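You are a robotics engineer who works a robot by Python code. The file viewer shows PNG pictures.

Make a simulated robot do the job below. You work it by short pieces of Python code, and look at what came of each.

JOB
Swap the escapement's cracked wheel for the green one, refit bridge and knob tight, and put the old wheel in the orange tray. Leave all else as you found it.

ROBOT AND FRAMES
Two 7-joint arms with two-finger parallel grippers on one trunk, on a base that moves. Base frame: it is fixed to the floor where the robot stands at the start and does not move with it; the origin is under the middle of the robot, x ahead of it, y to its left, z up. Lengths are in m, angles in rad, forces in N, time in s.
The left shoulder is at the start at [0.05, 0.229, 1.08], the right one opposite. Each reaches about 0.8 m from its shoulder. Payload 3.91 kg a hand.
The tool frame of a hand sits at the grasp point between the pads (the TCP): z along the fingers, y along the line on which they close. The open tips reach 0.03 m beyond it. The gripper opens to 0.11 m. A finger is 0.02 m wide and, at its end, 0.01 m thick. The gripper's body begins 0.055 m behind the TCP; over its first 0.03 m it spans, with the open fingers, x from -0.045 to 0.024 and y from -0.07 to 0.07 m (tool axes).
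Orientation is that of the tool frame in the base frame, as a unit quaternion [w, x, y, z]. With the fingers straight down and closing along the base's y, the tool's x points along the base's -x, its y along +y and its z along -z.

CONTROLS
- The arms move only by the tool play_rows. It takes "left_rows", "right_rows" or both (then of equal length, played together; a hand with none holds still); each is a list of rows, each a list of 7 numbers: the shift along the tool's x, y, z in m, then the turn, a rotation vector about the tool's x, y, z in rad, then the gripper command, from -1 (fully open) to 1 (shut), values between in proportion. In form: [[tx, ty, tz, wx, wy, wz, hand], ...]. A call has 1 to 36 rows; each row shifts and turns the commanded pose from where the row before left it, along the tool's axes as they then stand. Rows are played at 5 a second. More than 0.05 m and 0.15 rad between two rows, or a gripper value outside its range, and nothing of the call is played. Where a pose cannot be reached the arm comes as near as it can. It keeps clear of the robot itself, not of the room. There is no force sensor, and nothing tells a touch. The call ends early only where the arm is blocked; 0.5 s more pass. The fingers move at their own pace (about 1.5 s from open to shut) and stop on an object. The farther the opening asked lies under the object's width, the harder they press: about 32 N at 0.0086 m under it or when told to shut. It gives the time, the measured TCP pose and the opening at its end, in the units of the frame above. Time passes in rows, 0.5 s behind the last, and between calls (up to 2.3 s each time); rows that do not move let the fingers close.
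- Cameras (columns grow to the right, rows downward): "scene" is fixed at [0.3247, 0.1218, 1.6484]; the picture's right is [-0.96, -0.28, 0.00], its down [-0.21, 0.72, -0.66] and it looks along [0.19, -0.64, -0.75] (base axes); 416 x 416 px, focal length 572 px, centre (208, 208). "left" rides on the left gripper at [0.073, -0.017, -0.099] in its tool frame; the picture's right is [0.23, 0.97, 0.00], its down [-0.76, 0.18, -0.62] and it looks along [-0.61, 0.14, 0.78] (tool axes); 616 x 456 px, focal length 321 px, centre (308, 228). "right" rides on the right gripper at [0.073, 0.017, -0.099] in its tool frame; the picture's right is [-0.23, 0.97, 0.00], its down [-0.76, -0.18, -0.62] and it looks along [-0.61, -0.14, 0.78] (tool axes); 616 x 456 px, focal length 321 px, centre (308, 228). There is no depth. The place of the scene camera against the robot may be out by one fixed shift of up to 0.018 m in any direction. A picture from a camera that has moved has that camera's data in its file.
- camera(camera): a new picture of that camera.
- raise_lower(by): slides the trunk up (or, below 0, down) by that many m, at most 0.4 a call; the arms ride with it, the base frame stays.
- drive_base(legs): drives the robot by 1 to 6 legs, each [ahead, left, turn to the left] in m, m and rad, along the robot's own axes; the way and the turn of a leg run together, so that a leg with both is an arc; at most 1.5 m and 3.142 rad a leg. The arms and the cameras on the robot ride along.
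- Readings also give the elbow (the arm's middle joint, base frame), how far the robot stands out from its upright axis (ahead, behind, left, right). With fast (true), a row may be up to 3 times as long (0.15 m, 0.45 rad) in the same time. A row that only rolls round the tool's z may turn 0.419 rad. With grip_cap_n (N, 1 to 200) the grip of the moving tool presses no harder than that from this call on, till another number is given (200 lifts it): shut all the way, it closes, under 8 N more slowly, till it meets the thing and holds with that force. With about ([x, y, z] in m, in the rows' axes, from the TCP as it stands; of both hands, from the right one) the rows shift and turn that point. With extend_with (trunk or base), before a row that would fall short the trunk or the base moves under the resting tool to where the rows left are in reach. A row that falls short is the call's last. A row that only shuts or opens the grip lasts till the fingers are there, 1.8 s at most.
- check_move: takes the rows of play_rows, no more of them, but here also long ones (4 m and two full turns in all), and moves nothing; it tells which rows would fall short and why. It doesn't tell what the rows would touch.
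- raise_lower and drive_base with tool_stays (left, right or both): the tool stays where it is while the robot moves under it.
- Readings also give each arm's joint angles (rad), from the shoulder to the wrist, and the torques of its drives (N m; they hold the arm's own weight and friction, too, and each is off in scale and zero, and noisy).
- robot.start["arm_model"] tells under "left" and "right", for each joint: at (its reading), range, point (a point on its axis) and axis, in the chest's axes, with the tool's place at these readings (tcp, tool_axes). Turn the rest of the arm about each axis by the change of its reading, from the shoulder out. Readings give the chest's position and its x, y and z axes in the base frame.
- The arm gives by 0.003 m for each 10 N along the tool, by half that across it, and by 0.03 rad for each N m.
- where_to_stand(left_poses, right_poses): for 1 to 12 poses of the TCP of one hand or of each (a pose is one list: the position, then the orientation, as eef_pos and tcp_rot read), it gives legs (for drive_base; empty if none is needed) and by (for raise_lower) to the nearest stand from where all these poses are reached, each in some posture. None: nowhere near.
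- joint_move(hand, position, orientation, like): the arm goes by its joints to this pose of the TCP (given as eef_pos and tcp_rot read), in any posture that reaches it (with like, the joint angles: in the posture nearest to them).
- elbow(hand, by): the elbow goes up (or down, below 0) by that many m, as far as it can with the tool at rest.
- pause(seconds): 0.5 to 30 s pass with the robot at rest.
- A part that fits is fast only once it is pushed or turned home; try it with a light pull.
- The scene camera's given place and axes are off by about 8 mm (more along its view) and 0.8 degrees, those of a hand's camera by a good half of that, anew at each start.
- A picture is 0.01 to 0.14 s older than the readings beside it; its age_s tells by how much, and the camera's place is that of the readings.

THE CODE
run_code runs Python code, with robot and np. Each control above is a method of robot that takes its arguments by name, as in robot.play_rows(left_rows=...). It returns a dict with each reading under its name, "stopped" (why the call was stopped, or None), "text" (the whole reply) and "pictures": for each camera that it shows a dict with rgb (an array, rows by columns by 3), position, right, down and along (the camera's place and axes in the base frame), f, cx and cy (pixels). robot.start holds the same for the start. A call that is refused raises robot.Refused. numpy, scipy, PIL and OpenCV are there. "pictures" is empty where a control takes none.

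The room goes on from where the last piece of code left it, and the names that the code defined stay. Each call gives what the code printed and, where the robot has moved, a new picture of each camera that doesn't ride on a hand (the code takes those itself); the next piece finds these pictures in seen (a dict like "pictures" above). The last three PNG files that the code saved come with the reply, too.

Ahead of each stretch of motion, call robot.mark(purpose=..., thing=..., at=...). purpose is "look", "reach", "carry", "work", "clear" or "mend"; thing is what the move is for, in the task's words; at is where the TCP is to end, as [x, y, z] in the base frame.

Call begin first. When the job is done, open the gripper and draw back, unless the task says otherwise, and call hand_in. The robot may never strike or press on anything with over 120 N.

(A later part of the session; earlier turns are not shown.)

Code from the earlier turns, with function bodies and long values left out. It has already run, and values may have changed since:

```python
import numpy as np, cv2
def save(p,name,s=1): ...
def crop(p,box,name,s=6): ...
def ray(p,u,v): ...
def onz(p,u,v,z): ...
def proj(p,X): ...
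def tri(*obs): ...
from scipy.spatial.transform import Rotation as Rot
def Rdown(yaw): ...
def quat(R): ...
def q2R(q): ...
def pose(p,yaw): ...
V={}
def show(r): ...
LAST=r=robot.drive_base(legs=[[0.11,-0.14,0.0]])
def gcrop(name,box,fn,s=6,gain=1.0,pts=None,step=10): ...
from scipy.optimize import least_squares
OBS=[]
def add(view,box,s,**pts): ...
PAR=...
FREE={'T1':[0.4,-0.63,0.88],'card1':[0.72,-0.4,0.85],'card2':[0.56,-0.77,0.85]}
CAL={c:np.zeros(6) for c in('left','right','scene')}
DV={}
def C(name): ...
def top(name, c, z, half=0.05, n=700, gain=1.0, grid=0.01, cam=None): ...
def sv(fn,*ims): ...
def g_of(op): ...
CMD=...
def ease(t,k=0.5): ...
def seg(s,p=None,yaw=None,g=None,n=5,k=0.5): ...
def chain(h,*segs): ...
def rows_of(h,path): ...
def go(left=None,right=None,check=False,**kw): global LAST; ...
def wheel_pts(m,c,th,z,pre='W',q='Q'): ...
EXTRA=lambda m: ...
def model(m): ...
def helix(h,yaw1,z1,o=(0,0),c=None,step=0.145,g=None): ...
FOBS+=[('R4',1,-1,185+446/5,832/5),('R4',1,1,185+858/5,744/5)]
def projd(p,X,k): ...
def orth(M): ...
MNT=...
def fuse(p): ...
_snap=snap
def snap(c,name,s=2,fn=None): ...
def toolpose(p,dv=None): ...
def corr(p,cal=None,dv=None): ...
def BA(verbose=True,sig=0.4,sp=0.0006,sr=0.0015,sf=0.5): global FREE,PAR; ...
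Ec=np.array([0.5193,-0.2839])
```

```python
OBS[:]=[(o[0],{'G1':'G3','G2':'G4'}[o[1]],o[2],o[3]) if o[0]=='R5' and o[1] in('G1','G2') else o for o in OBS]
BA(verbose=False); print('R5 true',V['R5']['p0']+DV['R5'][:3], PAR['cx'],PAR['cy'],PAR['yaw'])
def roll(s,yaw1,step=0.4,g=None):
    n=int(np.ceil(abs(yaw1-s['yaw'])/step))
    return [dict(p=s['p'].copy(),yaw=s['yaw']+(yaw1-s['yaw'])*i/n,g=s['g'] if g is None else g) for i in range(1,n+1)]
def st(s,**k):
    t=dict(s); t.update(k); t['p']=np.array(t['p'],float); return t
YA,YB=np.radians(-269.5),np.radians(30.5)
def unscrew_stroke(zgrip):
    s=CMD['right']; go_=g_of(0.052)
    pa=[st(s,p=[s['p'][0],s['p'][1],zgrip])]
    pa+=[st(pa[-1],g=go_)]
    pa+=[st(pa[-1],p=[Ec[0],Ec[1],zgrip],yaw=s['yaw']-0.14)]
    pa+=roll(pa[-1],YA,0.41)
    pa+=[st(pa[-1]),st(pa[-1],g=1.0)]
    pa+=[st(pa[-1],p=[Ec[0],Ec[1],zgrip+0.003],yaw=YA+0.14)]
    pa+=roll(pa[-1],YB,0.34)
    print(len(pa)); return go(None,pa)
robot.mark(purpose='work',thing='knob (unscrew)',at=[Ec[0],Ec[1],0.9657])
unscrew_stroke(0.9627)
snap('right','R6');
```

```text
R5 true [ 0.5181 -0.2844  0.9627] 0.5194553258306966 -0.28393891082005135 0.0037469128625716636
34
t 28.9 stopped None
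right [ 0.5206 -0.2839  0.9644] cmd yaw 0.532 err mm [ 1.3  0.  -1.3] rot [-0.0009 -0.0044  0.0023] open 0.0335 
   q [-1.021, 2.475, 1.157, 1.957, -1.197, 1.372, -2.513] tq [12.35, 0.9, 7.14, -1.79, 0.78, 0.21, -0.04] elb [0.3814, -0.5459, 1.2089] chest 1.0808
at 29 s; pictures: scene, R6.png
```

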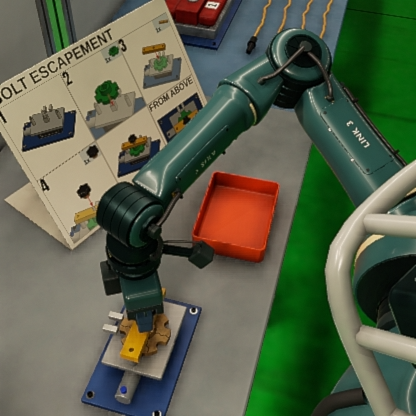

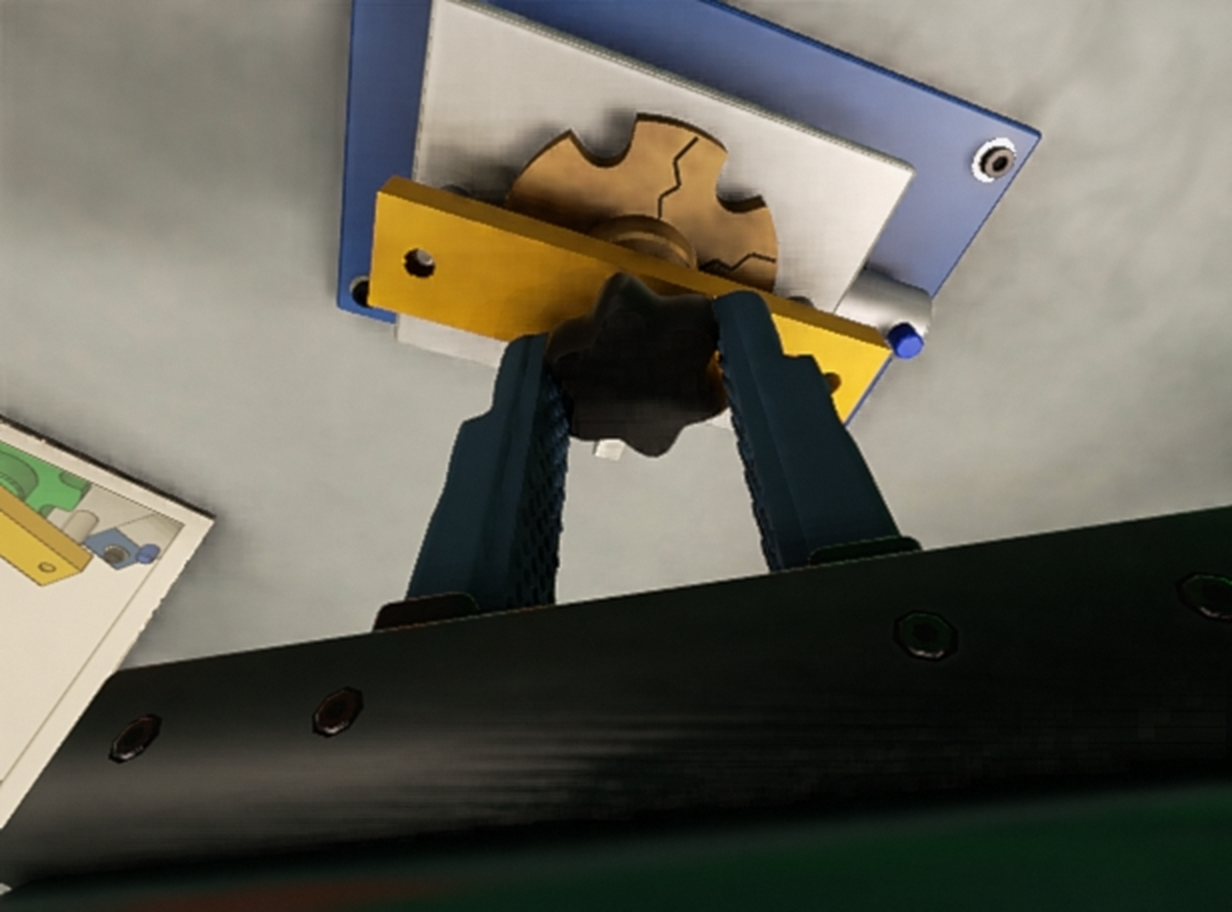

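```python
def gray(n): return cv2.cvtColor(V[n]['rgb'],cv2.COLOR_RGB2GRAY)
def transfer(ref,new,skip=(),only=None):
    pts=model(PAR); ob=[o for o in OBS if o[0]==ref and o[1] in pts and o[1][0]!='K' and o[1] not in skip and (only is None or o[1][0] in only)]
    a=np.float32([o[2:] for o in ob]); X=np.array([pts[o[1]] for o in ob])
    b=(a+proj(C(new),X)-proj(C(ref),X)).astype(np.float32)
    b2,ok,e=cv2.calcOpticalFlowPyrLK(gray(ref),gray(new),a-0.5,b-0.5,winSize=(13,13),maxLevel=1,flags=cv2.OPTFLOW_USE_INITIAL_FLOW,criteria=(3,50,0.001))
    return [(new,o[1],float(u+0.5),float(v+0.5)) for o,(u,v),k in zip(ob,b2,ok.ravel()) if k]
def locate(name,ob,pts=None,sp=0.0008,sr=0.002,verbose=True):
    pts=pts or model(PAR); X=np.array([pts[o[1]] for o in ob]); uv=np.array([o[2:] for o in ob])
    f=lambda d:np.r_[((proj(corr(V[name],None,d),X)-uv)/0.4).ravel(),d/([sp]*3+[sr]*3)]
    s=least_squares(f,np.zeros(6),loss='soft_l1',f_scale=1.5,x_scale=0.001); DV[name]=s.x
    P_,R_=toolpose(V[name],s.x); c=V[name].get('cmd')
    if verbose: print(name,'true',P_,'minus cmd mm',((P_-c['p'])*1000).round(2) if c else None,'rot',Rot.from_matrix(R_@Rdown(c['yaw']).T).as_rotvec() if c else None,'rms',np.sqrt(np.mean(s.fun[:-6]**2))*0.4,len(ob))
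    return P_,R_
locate('R5',[o for o in OBS if o[0]=='R5' and o[1]!='card1'])
locate('R6',transfer('R5','R6',skip=('Pnm',)));
sv('a.png',*[top(n,toolpose(V[n],DV[n])[0],toolpose(V[n],DV[n])[0][2]-0.0138,0.03,n=500,gain=2.2) for n in('R5','R6')])
```

```text
R5 true [ 0.5181 -0.2844  0.9627] minus cmd mm [ 0.07  0.26 -2.25] rot [-0.0011  0.0002 -0.0027] rms 0.4515910768772516 15
R6 true [ 0.5196 -0.2835  0.9644] minus cmd mm [ 0.28  0.42 -1.25] rot [-0.0026 -0.0047 -0.0011] rms 11.250141986551789 14
at 29 s; pictures: a.png
```

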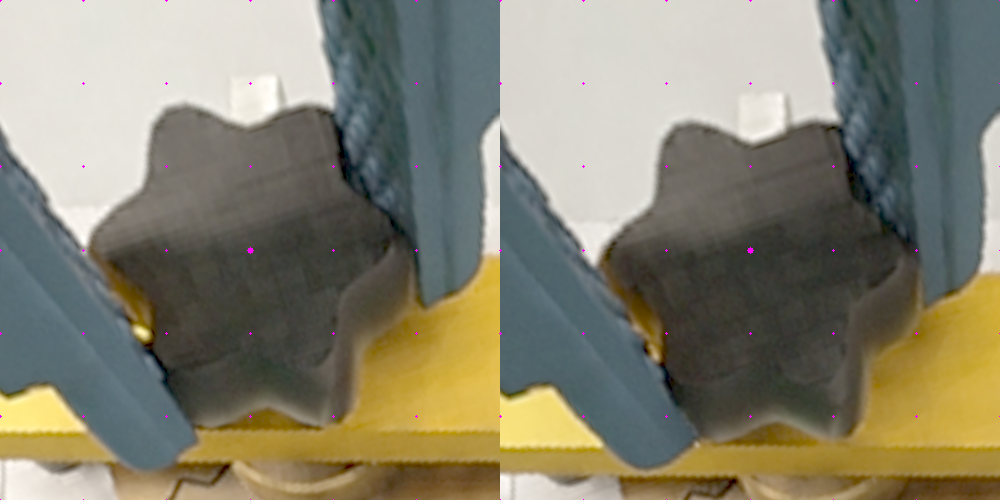

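```python
robot.mark(purpose='work',thing='knob (light pull to see if it is free)',at=[Ec[0],Ec[1],0.9687])
go(None,chain('right',dict(p=[Ec[0],Ec[1],0.9687],n=2)))
snap('right','R7',0);
ob=transfer('R5','R7',skip=('Pnm',)); locate('R7',ob)
pts=model(PAR); print([(o[1],(proj(C('R7'),pts[o[1]])-o[2:]).round(1)) for o in ob])
```

```text
t 29.4 stopped None
right [ 0.5206 -0.2839  0.9644] cmd yaw 0.532 err mm [ 1.3  0.  -4.3] rot [-0.0033 -0.003   0.0042] open 0.0335 
   q [-1.019, 2.477, 1.157, 1.957, -1.196, 1.372, -2.515] tq [15.76, 0.32, 8.43, -2.88, 0.67, 0.12, -0.02] elb [0.3814, -0.5459, 1.2089] chest 1.0806
R7 true [ 0.5194 -0.2835  0.9644] minus cmd mm [ 0.14  0.35 -4.27] rot [-0.0028 -0.0062  0.0022] rms 1.933905026739642 14
[('Hm', array([0.2, 1.2])), ('Bnm', array([ 0.1, -0.8])), ('Bfm', array([ 0.1, -1.5])), ('Bnp', array([ 0.1, -0.3])), ('Pnp', array([ 1.1, -0.9])), ('Pfm', array([-1.1, -0.2])), ('O3b', array([-0.1,  0.5])), ('O3a', array([0.3, 0.3])), ('O2b', array([-2. , -1.8])), ('O2a', array([-0. ,  0.5])), ('blue', array([-0.5,  0.2])), ('G3', array([-0.1, -0. ])), ('G4', array([8.3, 4.5])), ('Snp', array([-0.2,  0.3]))]
at 29 s; pictures: scene
```

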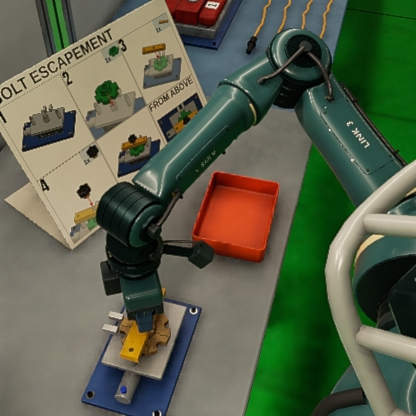

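```python
def unscrew_stroke(zgrip,pull=0.0048):
    s=CMD['right']; go_=g_of(0.052)
    pa=[st(s,p=[s['p'][0],s['p'][1],zgrip])]
    pa+=[st(pa[-1],g=go_)]
    pa+=roll(pa[-1],YA,0.41)
    pa+=[st(pa[-1]),st(pa[-1],g=1.0)]
    pa+=[st(pa[-1],p=[Ec[0],Ec[1],zgrip+0.002],yaw=YA+0.14)]
    pa+=roll(pa[-1],YB-0.14,0.36)
    pa+=[st(pa[-1],p=[Ec[0],Ec[1],zgrip+pull],yaw=YB)]
    print(len(pa)); return go(None,pa)
robot.mark(purpose='work',thing='knob (unscrew)',at=[Ec[0],Ec[1],0.969])
unscrew_stroke(0.9642)
snap('right','R8');
locate('R8',transfer('R5','R8',skip=('Pnm','G4','O2b')));
```

```text
33
t 37.4 stopped None
right [ 0.5198 -0.2837  0.9665] cmd yaw 0.532 err mm [ 0.5  0.2 -2.5] rot [-0.0014 -0.0025 -0.0002] open 0.0335 
   q [-1.023, 2.471, 1.169, 1.955, -1.194, 1.382, -2.513] tq [14.53, 0.1, 7.72, -3.31, 0.32, 0.65, -0.06] elb [0.3805, -0.5478, 1.2055] chest 1.0794
R8 true [ 0.5194 -0.2836  0.9655] minus cmd mm [ 0.12  0.26 -3.53] rot [-0.0015 -0.0035 -0.0034] rms 0.5767235165172029 12
at 37 s; pictures: scene, R8.png
```

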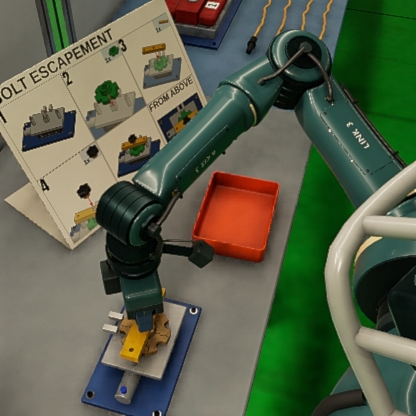

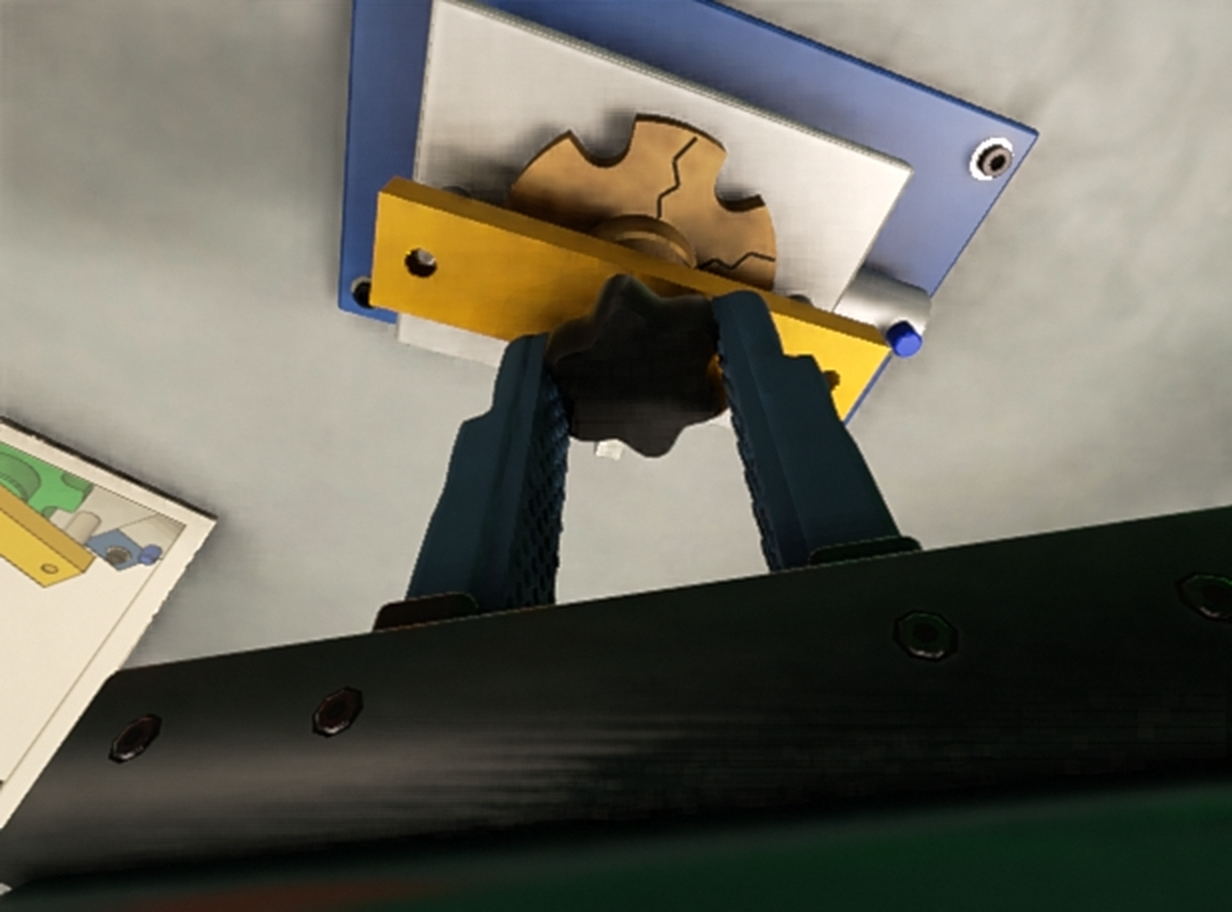

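```python
robot.mark(purpose='work',thing='knob (unscrew)',at=[Ec[0],Ec[1],0.970])
unscrew_stroke(0.9653)
snap('right','R9',1);
locate('R9',transfer('R5','R9',skip=('Pnm','G4','O2b')));
```

```text
33
t 45.2 stopped None
right [ 0.5182 -0.2825  0.9664] cmd yaw 0.532 err mm [-1.1  1.4 -3.7] rot [-0.0019 -0.0005  0.0042] open 0.0335 
   q [-1.016, 2.473, 1.161, 1.957, -1.19, 1.379, -2.517] tq [13.56, 0.02, 7.05, -2.75, 0.47, 0.68, -0.02] elb [0.3818, -0.5476, 1.2056] chest 1.0807
R9 true [ 0.519  -0.284   0.9662] minus cmd mm [-0.32 -0.07 -3.89] rot [-0.002  -0.0021 -0.0023] rms 0.49956039273829705 12
at 45 s; pictures: scene, R9.png
```

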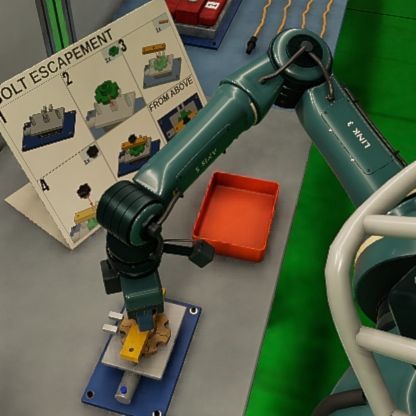

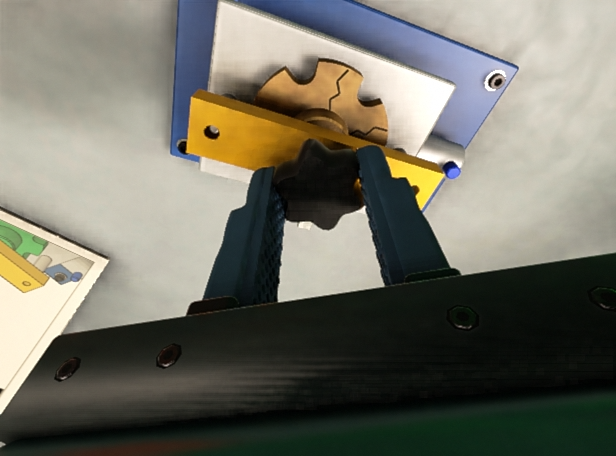

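```python
robot.mark(purpose='work',thing='knob (unscrew)',at=[Ec[0],Ec[1],0.971])
unscrew_stroke(0.9663)
snap('right','R10',1);
locate('R10',transfer('R5','R10',skip=('Pnm','G4','O2b')));
```

```text
33
t 53.1 stopped None
right [ 0.5182 -0.2832  0.9725] cmd yaw 0.532 err mm [-1.1  0.7  1.4] rot [-0.0005  0.0019 -0.0084] open 0.0335 
   q [-1.014, 2.473, 1.173, 1.951, -1.178, 1.393, -2.51] tq [10.9, 0.69, 5.36, -3.13, 0.1, 0.16, 0.08] elb [0.3841, -0.5433, 1.2096] chest 1.0814
R10 true [ 0.5177 -0.2832  0.972 ] minus cmd mm [-1.62  0.74  0.9 ] rot [-0.0005  0.0005 -0.0075] rms 25.037378426918224 12
at 53 s; pictures: scene, R10.png
```

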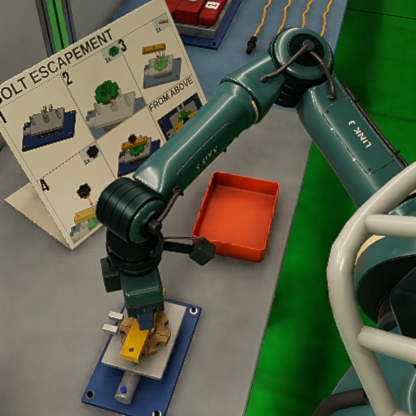

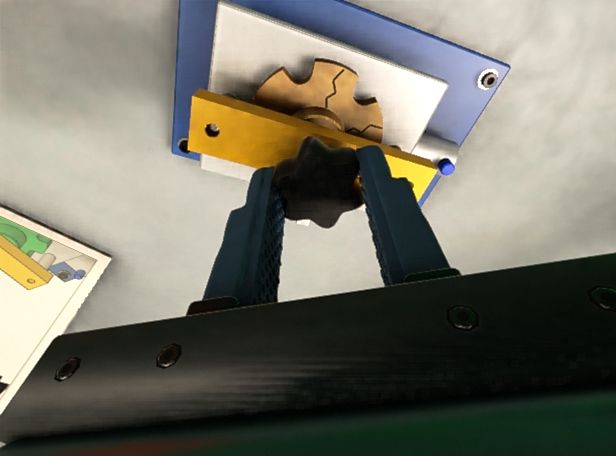

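```python
pts=model(PAR)
def zdrop(view,key,u,v):
    o,d=ray(C(view),u,v); X=pts[key]; t=((X[:2]-o[:2])@d[:2])/(d[:2]@d[:2]); return (o+t*d)[2]
for k,x,y in(('W5a',572,113),('W4a',886,284),('W5b',421,164)): print(k,zdrop('L2',k,190+x/6,40+y/6))
for k,x,y in(('W3b',557,163),('W3a',707,199),('W4a',362,203)): print(k,zdrop('L0',k,300+x/14,230+y/14))
print('base',zdrop('R1','Anm',446+117/6,30+274/6),zdrop('R0','Anm',310+104/6,170+245/6),zdrop('L0','Anp',963/7,30+270/7))
print('old wheel',zdrop('R1','O3b',446+750/6,30+516/6),zdrop('R0','O3a',310+596/6,170+431/6),zdrop('R0','O2a',310+817/6,170+435/6),zdrop('R5','O2a',170+844/4,410/4))
print('bridge',zdrop('R1','Bnm',446+546/6,30+765/6),zdrop('R5','Bnm',170+111/4,376/4),zdrop('L0','Bnp',400/7,30+678/7))
for uv in [(194,168),(618,26),(690,356)]: print('tray',onz(C('R1'),uv[0]/2,uv[1]/2,0.883))
print({k:round(PAR[k],4) for k in('zA','zP','zB','zK','zD','zO','hH','fz')})
```

```text
W5a 0.8395676995828367
W4a 0.8408940589424826
W5b 0.841397092252334
W3b 0.8398330374940266
W3a 0.8405454867519113
W4a 0.8405522553761222
base 0.8414928149557269 0.8409671996124009 0.8403188021138301
old wheel 0.8873392142473506 0.88682069402052 0.8876410747393052 0.8866694511563664
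bridge 0.9123455238989959 0.9113376490191107 0.91184945036088
tray [ 0.3897 -0.6542  0.883 ]
tray [ 0.3822 -0.492   0.883 ]
tray [ 0.5088 -0.488   0.883 ]
{'zA': np.float64(0.849), 'zP': np.float64(0.885), 'zB': np.float64(0.9237), 'zK': np.float64(0.9479), 'zD': np.float64(0.8492), 'zO': np.float64(0.8953), 'hH': np.float64(0.0143), 'fz': np.float64(0.0288)}
at 53 s; pictures: none, as the robot has not moved
```

```python
from scipy.interpolate import PchipInterpolator
def spline(h,wps,ns,g=None):
    # smooth path through waypoints (x,y,z,yaw,g); ns rows for each stretch
    s=CMD[h]; W=np.array([np.r_[s['p'],s['yaw'],s['g']]]+[np.array(w,float) for w in wps]); T=np.r_[0,np.cumsum(ns)]
    f=PchipInterpolator(np.r_[-1,T,T[-1]+1],np.vstack([W[0],W,W[-1]]))
    return [dict(p=w[:3].copy(),yaw=float(w[3]),g=float(w[4])) for w in f(np.arange(1,T[-1]+1))]
KP=np.array([0.57,-0.435])
pr=spline('right',[(Ec[0],Ec[1],0.985,YB,1),(0.540,-0.35,0.995,0.27,1),(0.568,-0.43,0.95,0.0,1),(KP[0],KP[1],0.892,0.0,1),(KP[0],KP[1],0.8785,0.0,1)],[2,3,4,3,3])
print(np.abs(np.array(rows_of('right',pr))).max(0))
robot.mark(purpose='carry',thing='knob (set aside on the table)',at=[KP[0],KP[1],0.8785])
go(None,pr)
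snap('right','R11');
```

```text
[0.0053 0.028  0.0231 0.     0.     0.1093 1.    ]
t 56.6 stopped None
right [ 0.5673 -0.4341  0.8787] cmd yaw 0.000 err mm [-2.7  0.9  0.2] rot [ 0.     0.004 -0.006] open 0.0335 
   q [-0.951, 2.286, 0.695, 1.798, -1.239, 1.136, -2.447] tq [10.91, 3.76, 5.0, -2.28, 0.01, 0.02, 0.08] elb [0.3413, -0.5942, 1.1909] chest 1.0795
at 57 s; pictures: scene, R11.png
```

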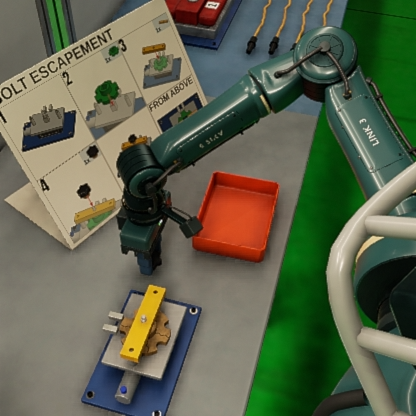

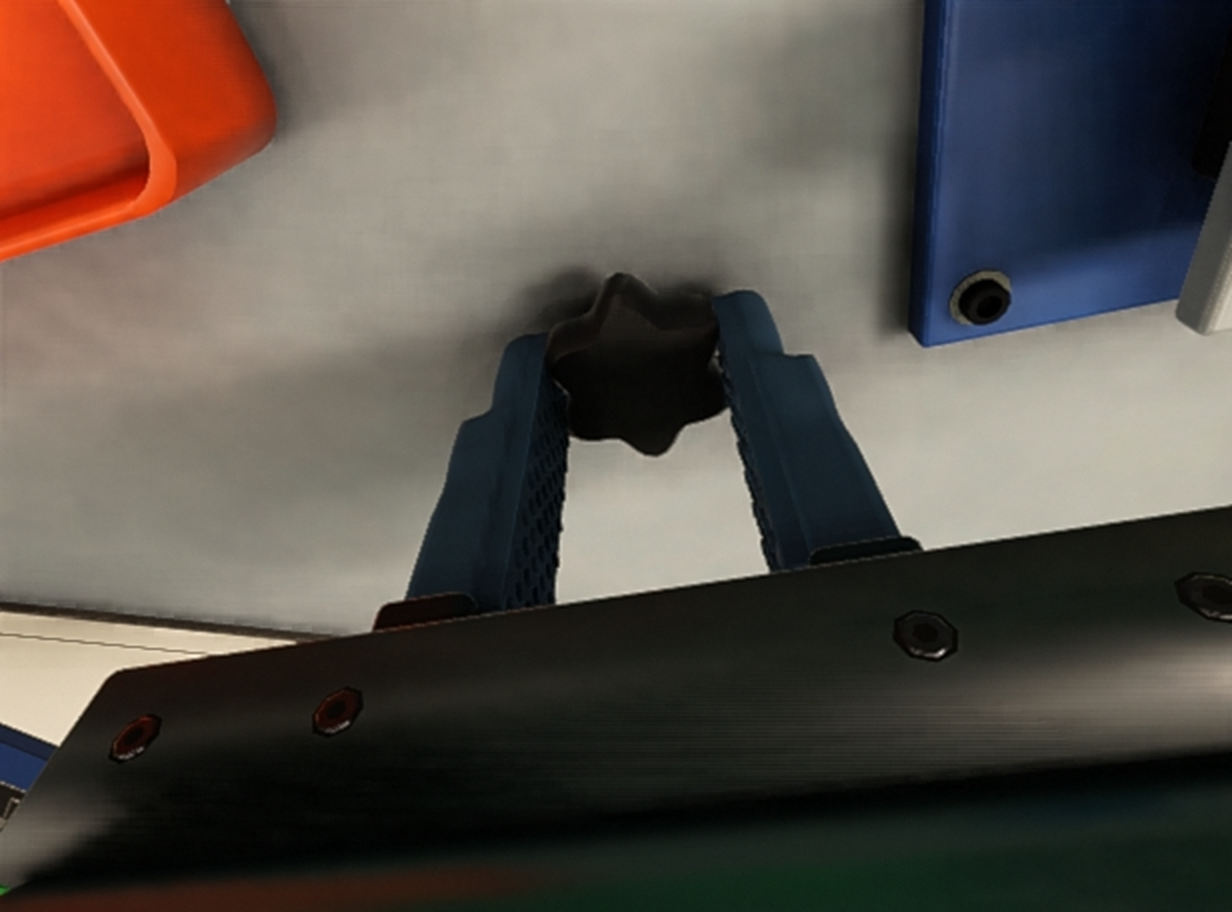

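```python
print(V['R11']['pc'],V['R11']['tcp'])
robot.mark(purpose='clear',thing='knob',at=[KP[0],KP[1],0.92])
s=CMD['right']; go_=g_of(0.05)
pr=[st(s,p=[KP[0],KP[1],0.878])]; pr+=[st(pr[-1],g=go_)]
pr+=seg(pr[-1],p=[KP[0],KP[1],0.92],n=3,k=0.6)
go(None,pr)
snap('right','R12');
```

```text
[ 0.5672 -0.434   0.8799] [ 0.5673 -0.4341  0.8787]
t 58.2 stopped None
right [ 0.568  -0.4345  0.9199] cmd yaw 0.000 err mm [-2.   0.5 -0.1] rot [ 0.     0.002 -0.006] open 0.0506 
   q [-0.866, 2.278, 0.714, 1.792, -1.182, 1.227, -2.471] tq [10.22, 4.58, 4.99, -2.68, 0.06, 0.08, 0.01] elb [0.3329, -0.5971, 1.2058] chest 1.0795
at 58 s; pictures: scene, R12.png
```

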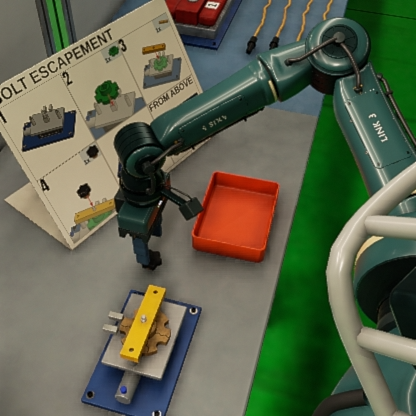

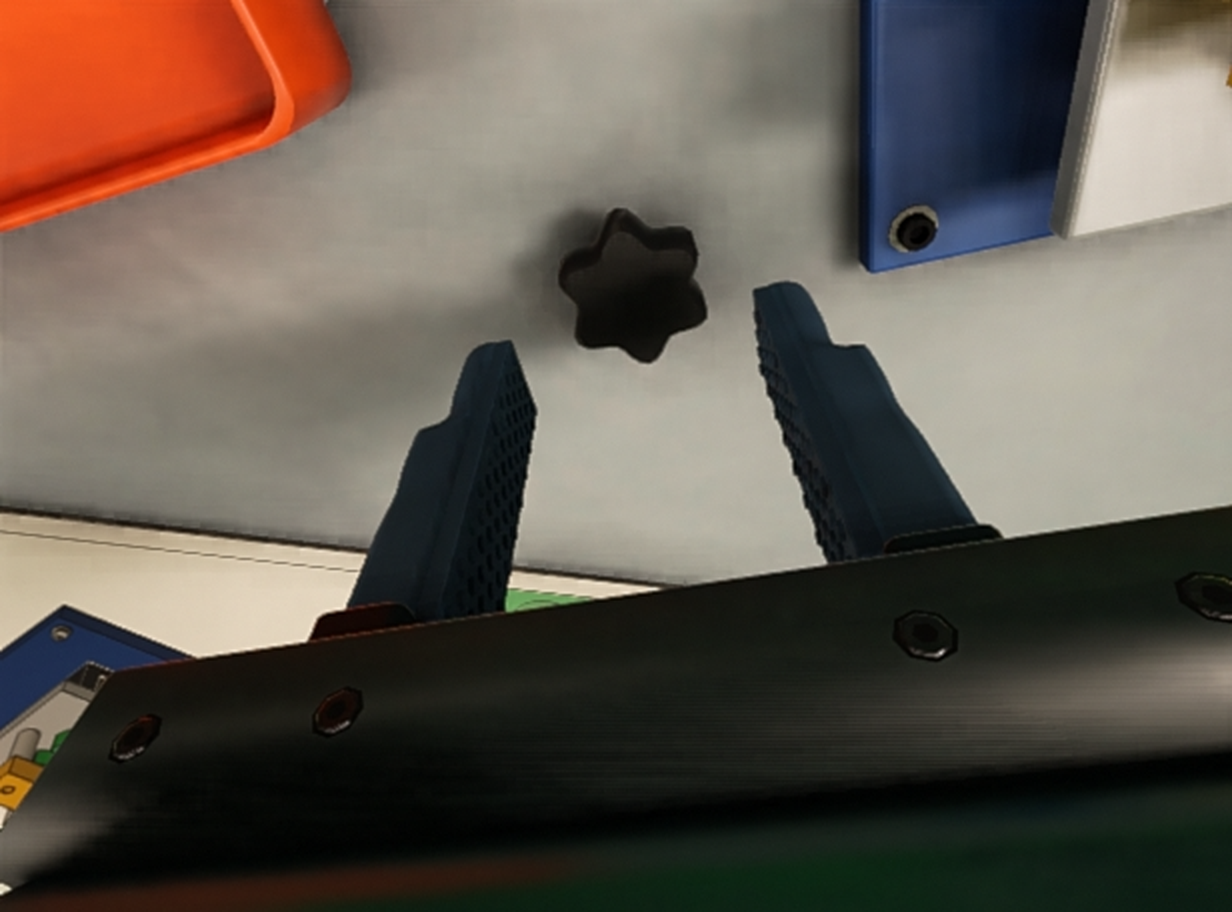

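```python
print(LAST['text'])
for n in('R10','R11','R12'):
    p=V[n]; print(n,((p['p0']-p['cmd']['p'])*1000).round(1),Rot.from_matrix(p['R0']@Rdown(p['cmd']['yaw']).T).as_rotvec())
pts=model(PAR)
gcrop('R12',(410,70,560,150),'a.png',8,pts=proj(C('R12'),np.array([pts[k] for k in('Sfm','Afm','Pfm')])))
sv('b.png',top('R12',KP,0.8405+0.0243,0.03,gain=2.2))
```

```text
time: 58.2
left_eef_pos: [0.6756, 0.1043, 0.9699]
left_tcp_rot: [-0.001, -0.687, 0.727, -0.001]
left_opening: 0.0622
left_joint angles: [1.862, 0.628, -1.81, 1.244, -1.326, 1.587, -1.037]
left_joint torques: [20.59, -1.37, 7.82, -0.61, 0.03, 0.14, 0.0]
left_elbow: [0.4172, 0.256, 1.147]
right_eef_pos: [0.568, -0.4345, 0.9199]
right_tcp_rot: [-0.001, 0.003, 1.0, 0.0]
right_opening: 0.0506
right_joint angles: [-0.866, 2.278, 0.714, 1.792, -1.182, 1.227, -2.471]
right_joint torques: [10.22, 4.58, 4.99, -2.68, 0.06, 0.08, 0.01]
right_elbow: [0.3329, -0.5971, 1.2058]
right joints allow a turn about the tool's z of: [5.585, -0.524]
trunk travel left (down, up): [-0.3, 0.203]
robot x, y, heading: [0.1162, -0.141, 0.001]
stands out: [0.62, 0.295, 0.464, 0.531]
chest position: [0.113, -0.1404, 1.0795]
chest axes: [[1.0, -0.0017, 0.0], [0.0017, 1.0, 0.0], [0.0, 0.0, 1.0]]
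R10 [-1.5  0.6  0.8] [-0.0005  0.0023 -0.0077]
R11 [-2.7  0.9  0.8] [ 0.      0.0038 -0.0061]
R12 [-1.9  0.6  0.4] [ 0.0003  0.0031 -0.0058]
at 58 s; pictures: a.png, b.png
```

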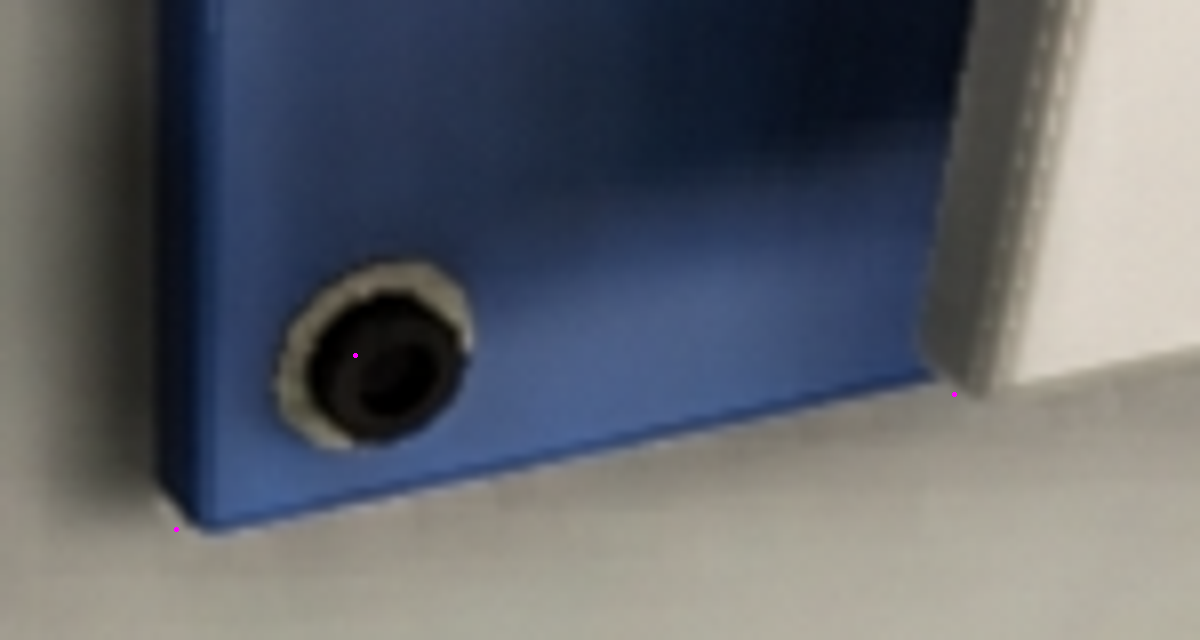

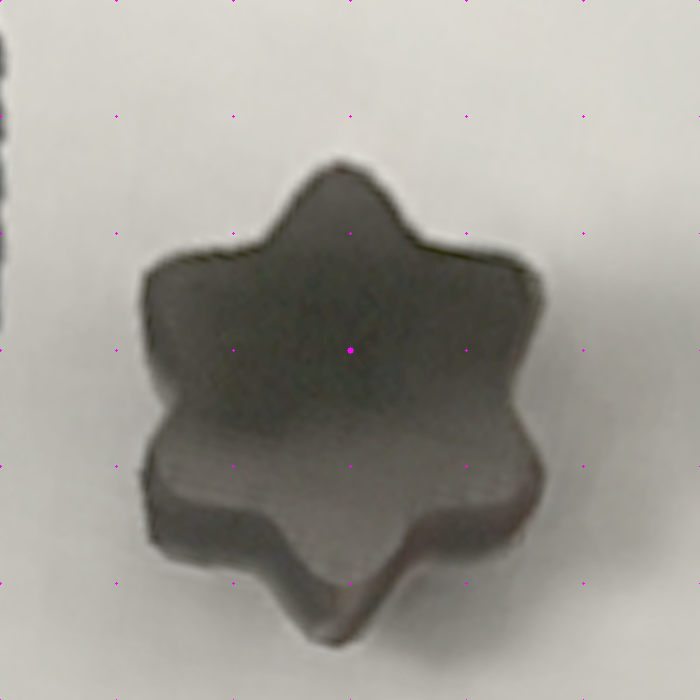

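```python
add('R12',(410,70),8,Sfm=(376,355),Afm=(208,533),Pfm=(998,397))
add('R11',(0,0),2,Sfm=(979,297),Afm=(925,346),Pfm=(1201,335))
OBS[:]=[o for o in OBS if o[1]!='card1']; FREE.pop('card1',None)
BA()
```

```text
cost 173.56167480285126 rms 0.37122425608647064 [(('R1', 'Hm'), array([-1.4,  0.6])), (('L0', 'G1'), array([-1.3, -0.4])), (('R2', 'Pfm'), array([ 0.1, -1.3])), (('R1', 'Anm'), array([1.2, 0. ])), (('R5', 'Pnm'), array([ 0.8, -0.9])), (('R5', 'Pnp'), array([ 0.3, -1.1]))]
fingers [ 0.6 -0.2 -0.2 -1.  -0.   0.4 -0.3 -0.3 -0.1  0.1  0.3  0.3 -0.1 -0.3
  0.   0.9  0.  -0.6  0.3 -0.1  0.4 -0.1 -0.4  0.7  0.3 -0.5  0.1 -0.6
  0.  -0.1 -0.3  0.5  0.  -0.1 -0.3  0.5]
{'cx': '0.5194±0.3', 'cy': '-0.2837±0.2', 'yaw': '0.0041±1.3', 'zA': '0.8491±1.8', 'zP': '0.8853±1.8', 'zB': '0.9238±1.8', 'zK': '0.9480±1.8', 'aP': '0.0452±0.1', 'bP': '0.0611±0.1', 'aB': '0.0130±0.1', 'bB': '0.0602±0.1', 'hd': '0.0502±0.1', 'aS': '0.0511±0.1', 'ySm': '-0.0787±0.2', 'ySp': '0.0993±0.2', 'aA': '0.0610±0.2', 'yAm': '-0.0890±0.2', 'yAp': '0.1096±0.4', 'rK': '0.0181±0.2', 'thK': '0.5266±9.2', 'blue_y': '0.0903±0.2', 'blue_z': '0.8824±1.9', 'xG': '0.0620±0.1', 'zG': '0.8952±1.8', 'yG1': '0.0154±0.1', 'yG2': '0.0072±0.1', 'gx': '0.6806±0.6', 'gy': '0.1099±0.6', 'gth': '-0.0655±2.8', 'zD': '0.8494±1.9', 'hH': '0.0143±0.3', 'rW': '0.0381±0.1', 'al': '0.2193±1.1', 'sq': '0.0082±0.1', 'oth': '0.5212±1.5', 'zO': '0.8955±1.8', 'fw': '0.0095±0.1', 'fz': '0.0288±1.7', 'fy': '0.0010±0.1'}
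{'T1': array([ 0.3901, -0.6536,  0.8835]), 'card2': array([ 0.5482, -0.8099,  0.8452])}
{'left': array([ 0.0047, -0.0014,  0.002 ,  0.0069,  0.0013,  0.0038]), 'right': array([-0.0054,  0.0017,  0.0051,  0.0036,  0.0052, -0.0052]), 'scene': array([ 0.0061, -0.0055,  0.0047,  0.0092,  0.0158, -0.0069])}
L0 [ 0.4159 -0.0046  1.1164] true-read [0.  0.4 0. ] true-cam [ 0.4 -0.4 -0.3] rot [-0.1 -0.  -0.7]
L1 [ 0.5287 -0.145   1.1165] true-read [ 0.  -0.1 -0.3] true-cam [ 0.8  0.1 -0.3] rot [ 0.7  0.5 -0.1]
L2 [0.675  0.1042 0.9695] true-read [-0.8  0.4 -0.5] true-cam [0.2 0.6 0.2] rot [ 0.1 -0.1 -0.2]
R0 [ 0.3199 -0.3584  1.0395] true-read [ 0.3  0.3 -0.1] true-cam [ 0.5 -1.   0.4] rot [-1.9 -0.3  0.8]
R1 [ 0.432  -0.499   1.0387] true-read [ 0.   0.8 -0.1] true-cam [ 0.3 -0.4 -0.1] rot [-0.1 -0.3  0.5]
R11 [ 0.5673 -0.4345  0.88  ] true-read [ 0.  -0.4  1.3] true-cam [ 0.1 -0.4  0. ] rot [-0.3 -0.6  0.1]
R12 [ 0.5681 -0.4353  0.9194] true-read [ 0.1 -0.8 -0.5] true-cam [-0.2 -1.  -1.6] rot [-0.3  0.2 -0.1]
R2 [ 0.5184 -0.283   1.015 ] true-read [-0.5 -0.6  1.2] true-cam [ 0.7  0.9 -0.1] rot [-0.   1.2  0.2]
R3 [ 0.5195 -0.2852  0.9619] true-read [ 0.4 -0.2 -0.6] true-cam [-0.4  0.2  0.6] rot [-0.1  1.2 -0.7]
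R4 [ 0.5194 -0.2821  0.9625] true-read [ 0.1  0.3 -0.6] true-cam [-0.8  0.   1.4] rot [ 1.4 -0.4  2.2]
R5 [ 0.518  -0.2842  0.9628] true-read [-0.9  1.3 -0.3] true-cam [-0.7 -0.2  0.1] rot [-0.3 -0.4 -4.1]
at 58 s; pictures: none, as the robot has not moved
```

```python
CMD['right']['p']=CMD['right']['p']+np.array([-0.0018,0.0003,0.0002]); CMD['right']['yaw']+=-0.005
KP=np.array([0.568,-0.4346])
Ec=np.array([PAR['cx'],PAR['cy']]); YG=-np.pi/2+0.0035
pr=spline('right',[(0.563,-0.425,0.965,-0.3,go_),(0.535,-0.335,0.99,-1.0,go_),(Ec[0],Ec[1],0.975,YG,g_of(0.044)),(Ec[0],Ec[1],0.9423,YG,g_of(0.042))],[3,6,5,4])
print(np.abs(np.array(rows_of('right',pr))).max(0))
robot.mark(purpose='reach',thing='bridge',at=[Ec[0],Ec[1],0.9423])
go(None,pr)
snap('right','R13');
gcrop('R13',(170,0,470,300),'a.png',4)
```

```text
[0.0158 0.0123 0.02   0.     0.     0.1499 0.2364]
t 62.4 stopped None
right [ 0.5192 -0.2839  0.9424] cmd yaw -1.567 err mm [-0.2 -0.2  0.1] rot [-0.0014  0.0042 -0.0021] open 0.0423 
   q [-0.902, 2.555, 0.93, 1.965, -1.117, 1.189, -0.466] tq [11.08, 0.37, 4.88, -3.22, 0.08, 0.09, -0.01] elb [0.3806, -0.5255, 1.2391] chest 1.0801
at 62 s; pictures: scene, R13.png, a.png
```

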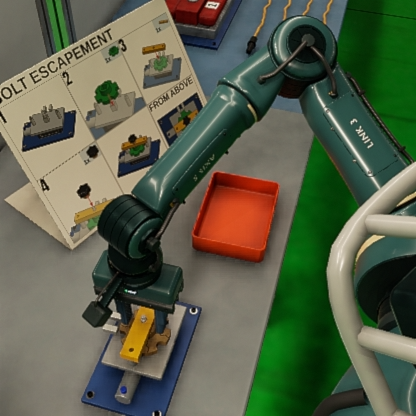

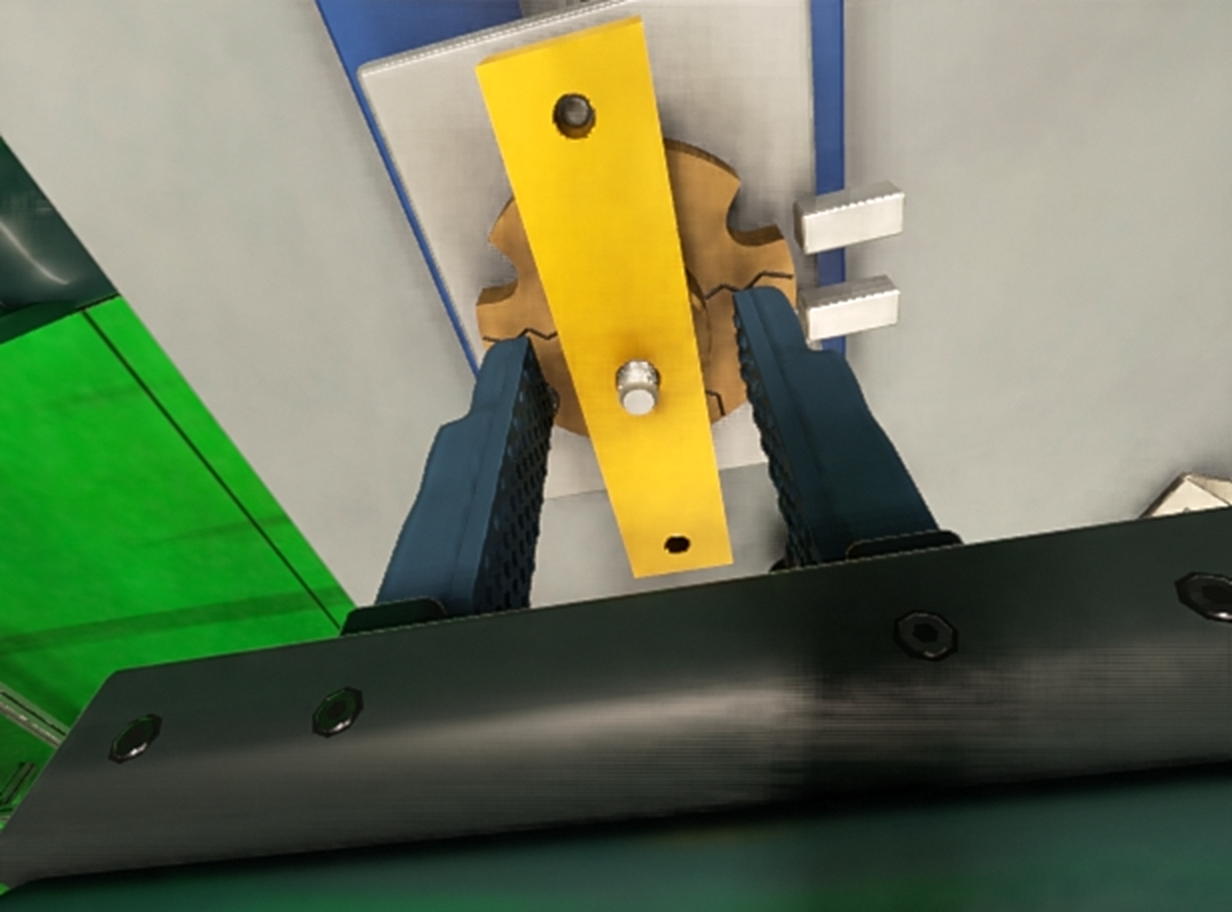

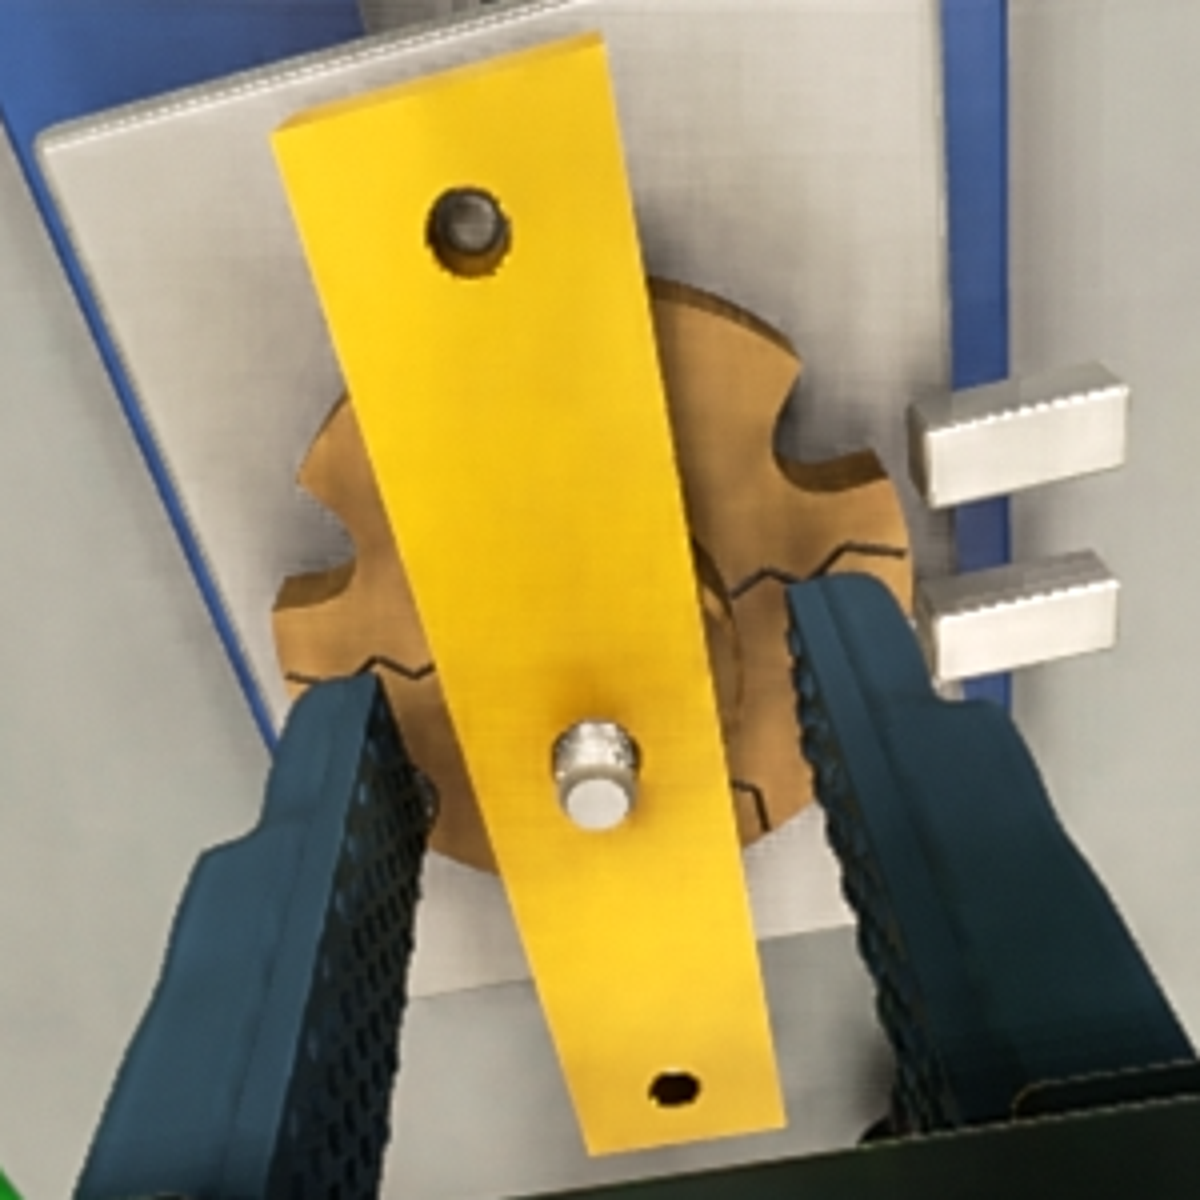

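```python
add('R13',(170,0),4,Hp=(468,232),Hm=(674,1089),Bnp=(271,133),Bfp=(605,42),Bnm=(589,1156),Bfm=(786,1127),Pnp=(40,152),G4=(1130,388),G3=(1125,463),G2=(1119,581),G1=(1115,646),
   O2a=(298,482),O2b=(273,612),O0a=(889,476),O0b=(802,364),stud=(596,803))
PAR['zS']=0.933
EXTRA=lambda m:dict(wheel_pts(m,(0,0),m['oth'],m['zO'],'O','OQ'),stud=(0,0,m['zS']))
BA(verbose=False)
locate('R13',[o for o in OBS if o[0]=='R13'])
print({k:round(PAR[k],4) for k in('cx','cy','yaw','zB','zS')})
```

```text
R13 true [ 0.5198 -0.2838  0.9419] minus cmd mm [ 0.41 -0.12 -0.44] rot [ 0.0009  0.0041 -0.0019] rms 0.2602973370620876 16
{'cx': np.float64(0.5195), 'cy': np.float64(-0.2837), 'yaw': np.float64(0.0038), 'zB': np.float64(0.9237), 'zS': np.float64(0.9319)}
at 62 s; pictures: none, as the robot has not moved
```

```python
s=CMD['right']
pr=[st(s,g=1.0)]
pr+=seg(pr[-1],p=[s['p'][0]-0.0002,s['p'][1],0.982],n=7,k=1)
robot.mark(purpose='work',thing='bridge (lift off)',at=[Ec[0],Ec[1],0.982])
go(None,pr)
snap('right','R14');
```

```text
t 64.9 stopped None
right [ 0.5188 -0.2835  0.983 ] cmd yaw -1.567 err mm [-0.4  0.2  1. ] rot [ 0.      0.     -0.0007] open 0.0253 
   q [-0.841, 2.539, 0.99, 1.939, -1.049, 1.281, -0.492] tq [11.52, 0.32, 4.9, -3.39, 0.09, 0.1, 0.02] elb [0.3681, -0.5317, 1.2486] chest 1.0799
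at 65 s; pictures: scene, R14.png
```

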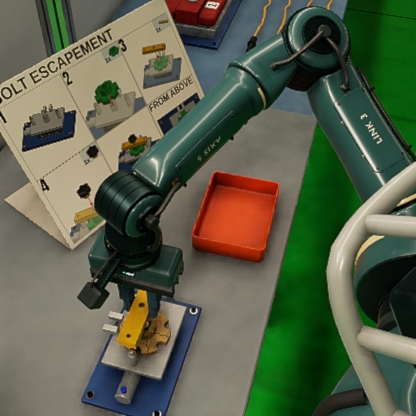

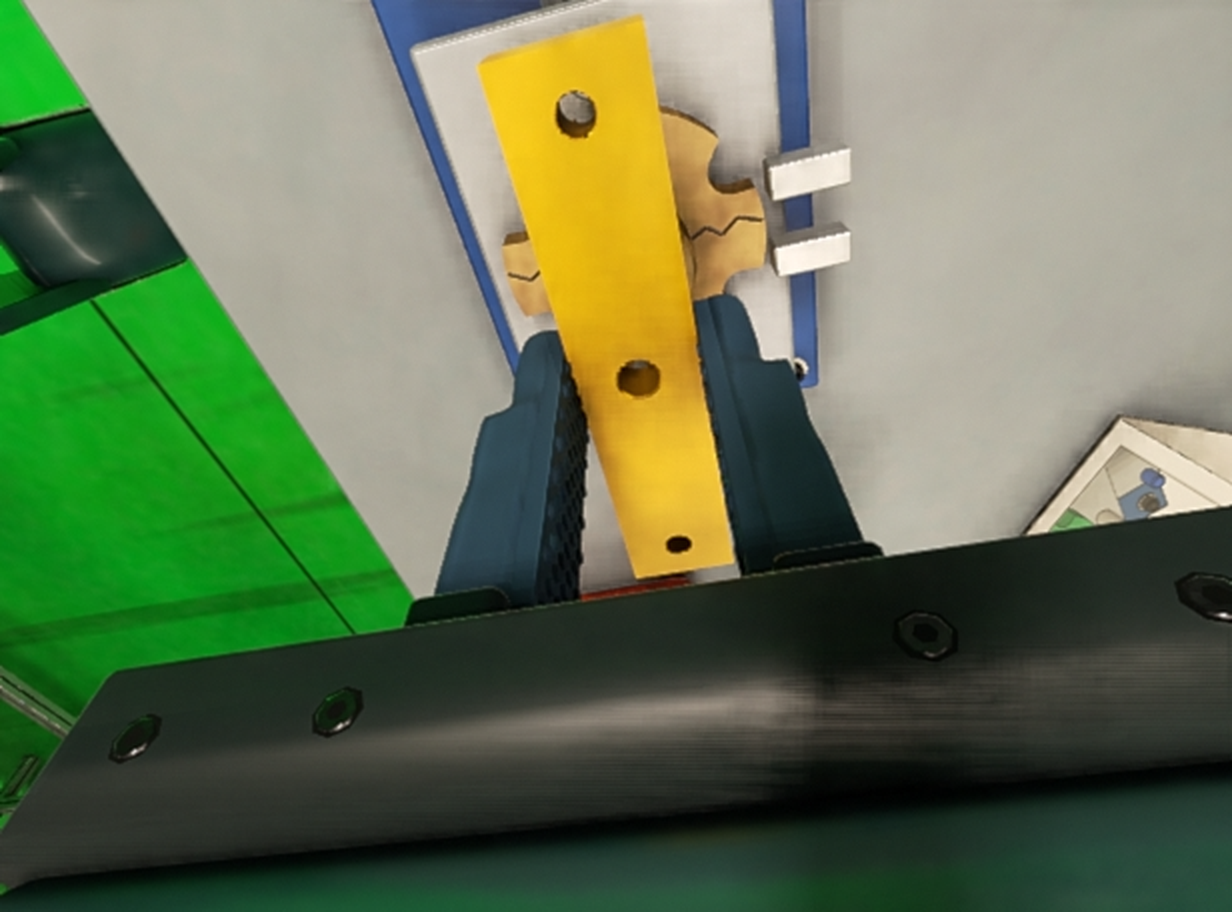

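```python
BP=np.array([0.405,-0.284])
pr=spline('right',[(0.46,-0.284,0.982,YG,1),(0.41,-0.284,0.945,YG,1),(BP[0],BP[1],0.885,YG,1),(BP[0],BP[1],0.8705,YG,1)],[3,3,3,3])
r=go(None,pr,check=True)
if 'every row' in r['text']:
    robot.mark(purpose='carry',thing='bridge (set aside on the table)',at=[BP[0],BP[1],0.8705])
    go(None,pr); snap('right','R15');
```

```text
every row is in reach
t 67.6 stopped None
right [ 0.4052 -0.2838  0.8714] cmd yaw -1.567 err mm [0.2 0.2 0.9] rot [ 0.      0.     -0.0007] open 0.0253 
   q [-0.956, 2.515, 0.859, 2.402, -1.443, 1.009, -0.014] tq [9.39, 1.34, 3.94, -1.16, 0.02, -0.04, 0.05] elb [0.3803, -0.5391, 1.2196] chest 1.0799
at 68 s; pictures: scene, R15.png
```

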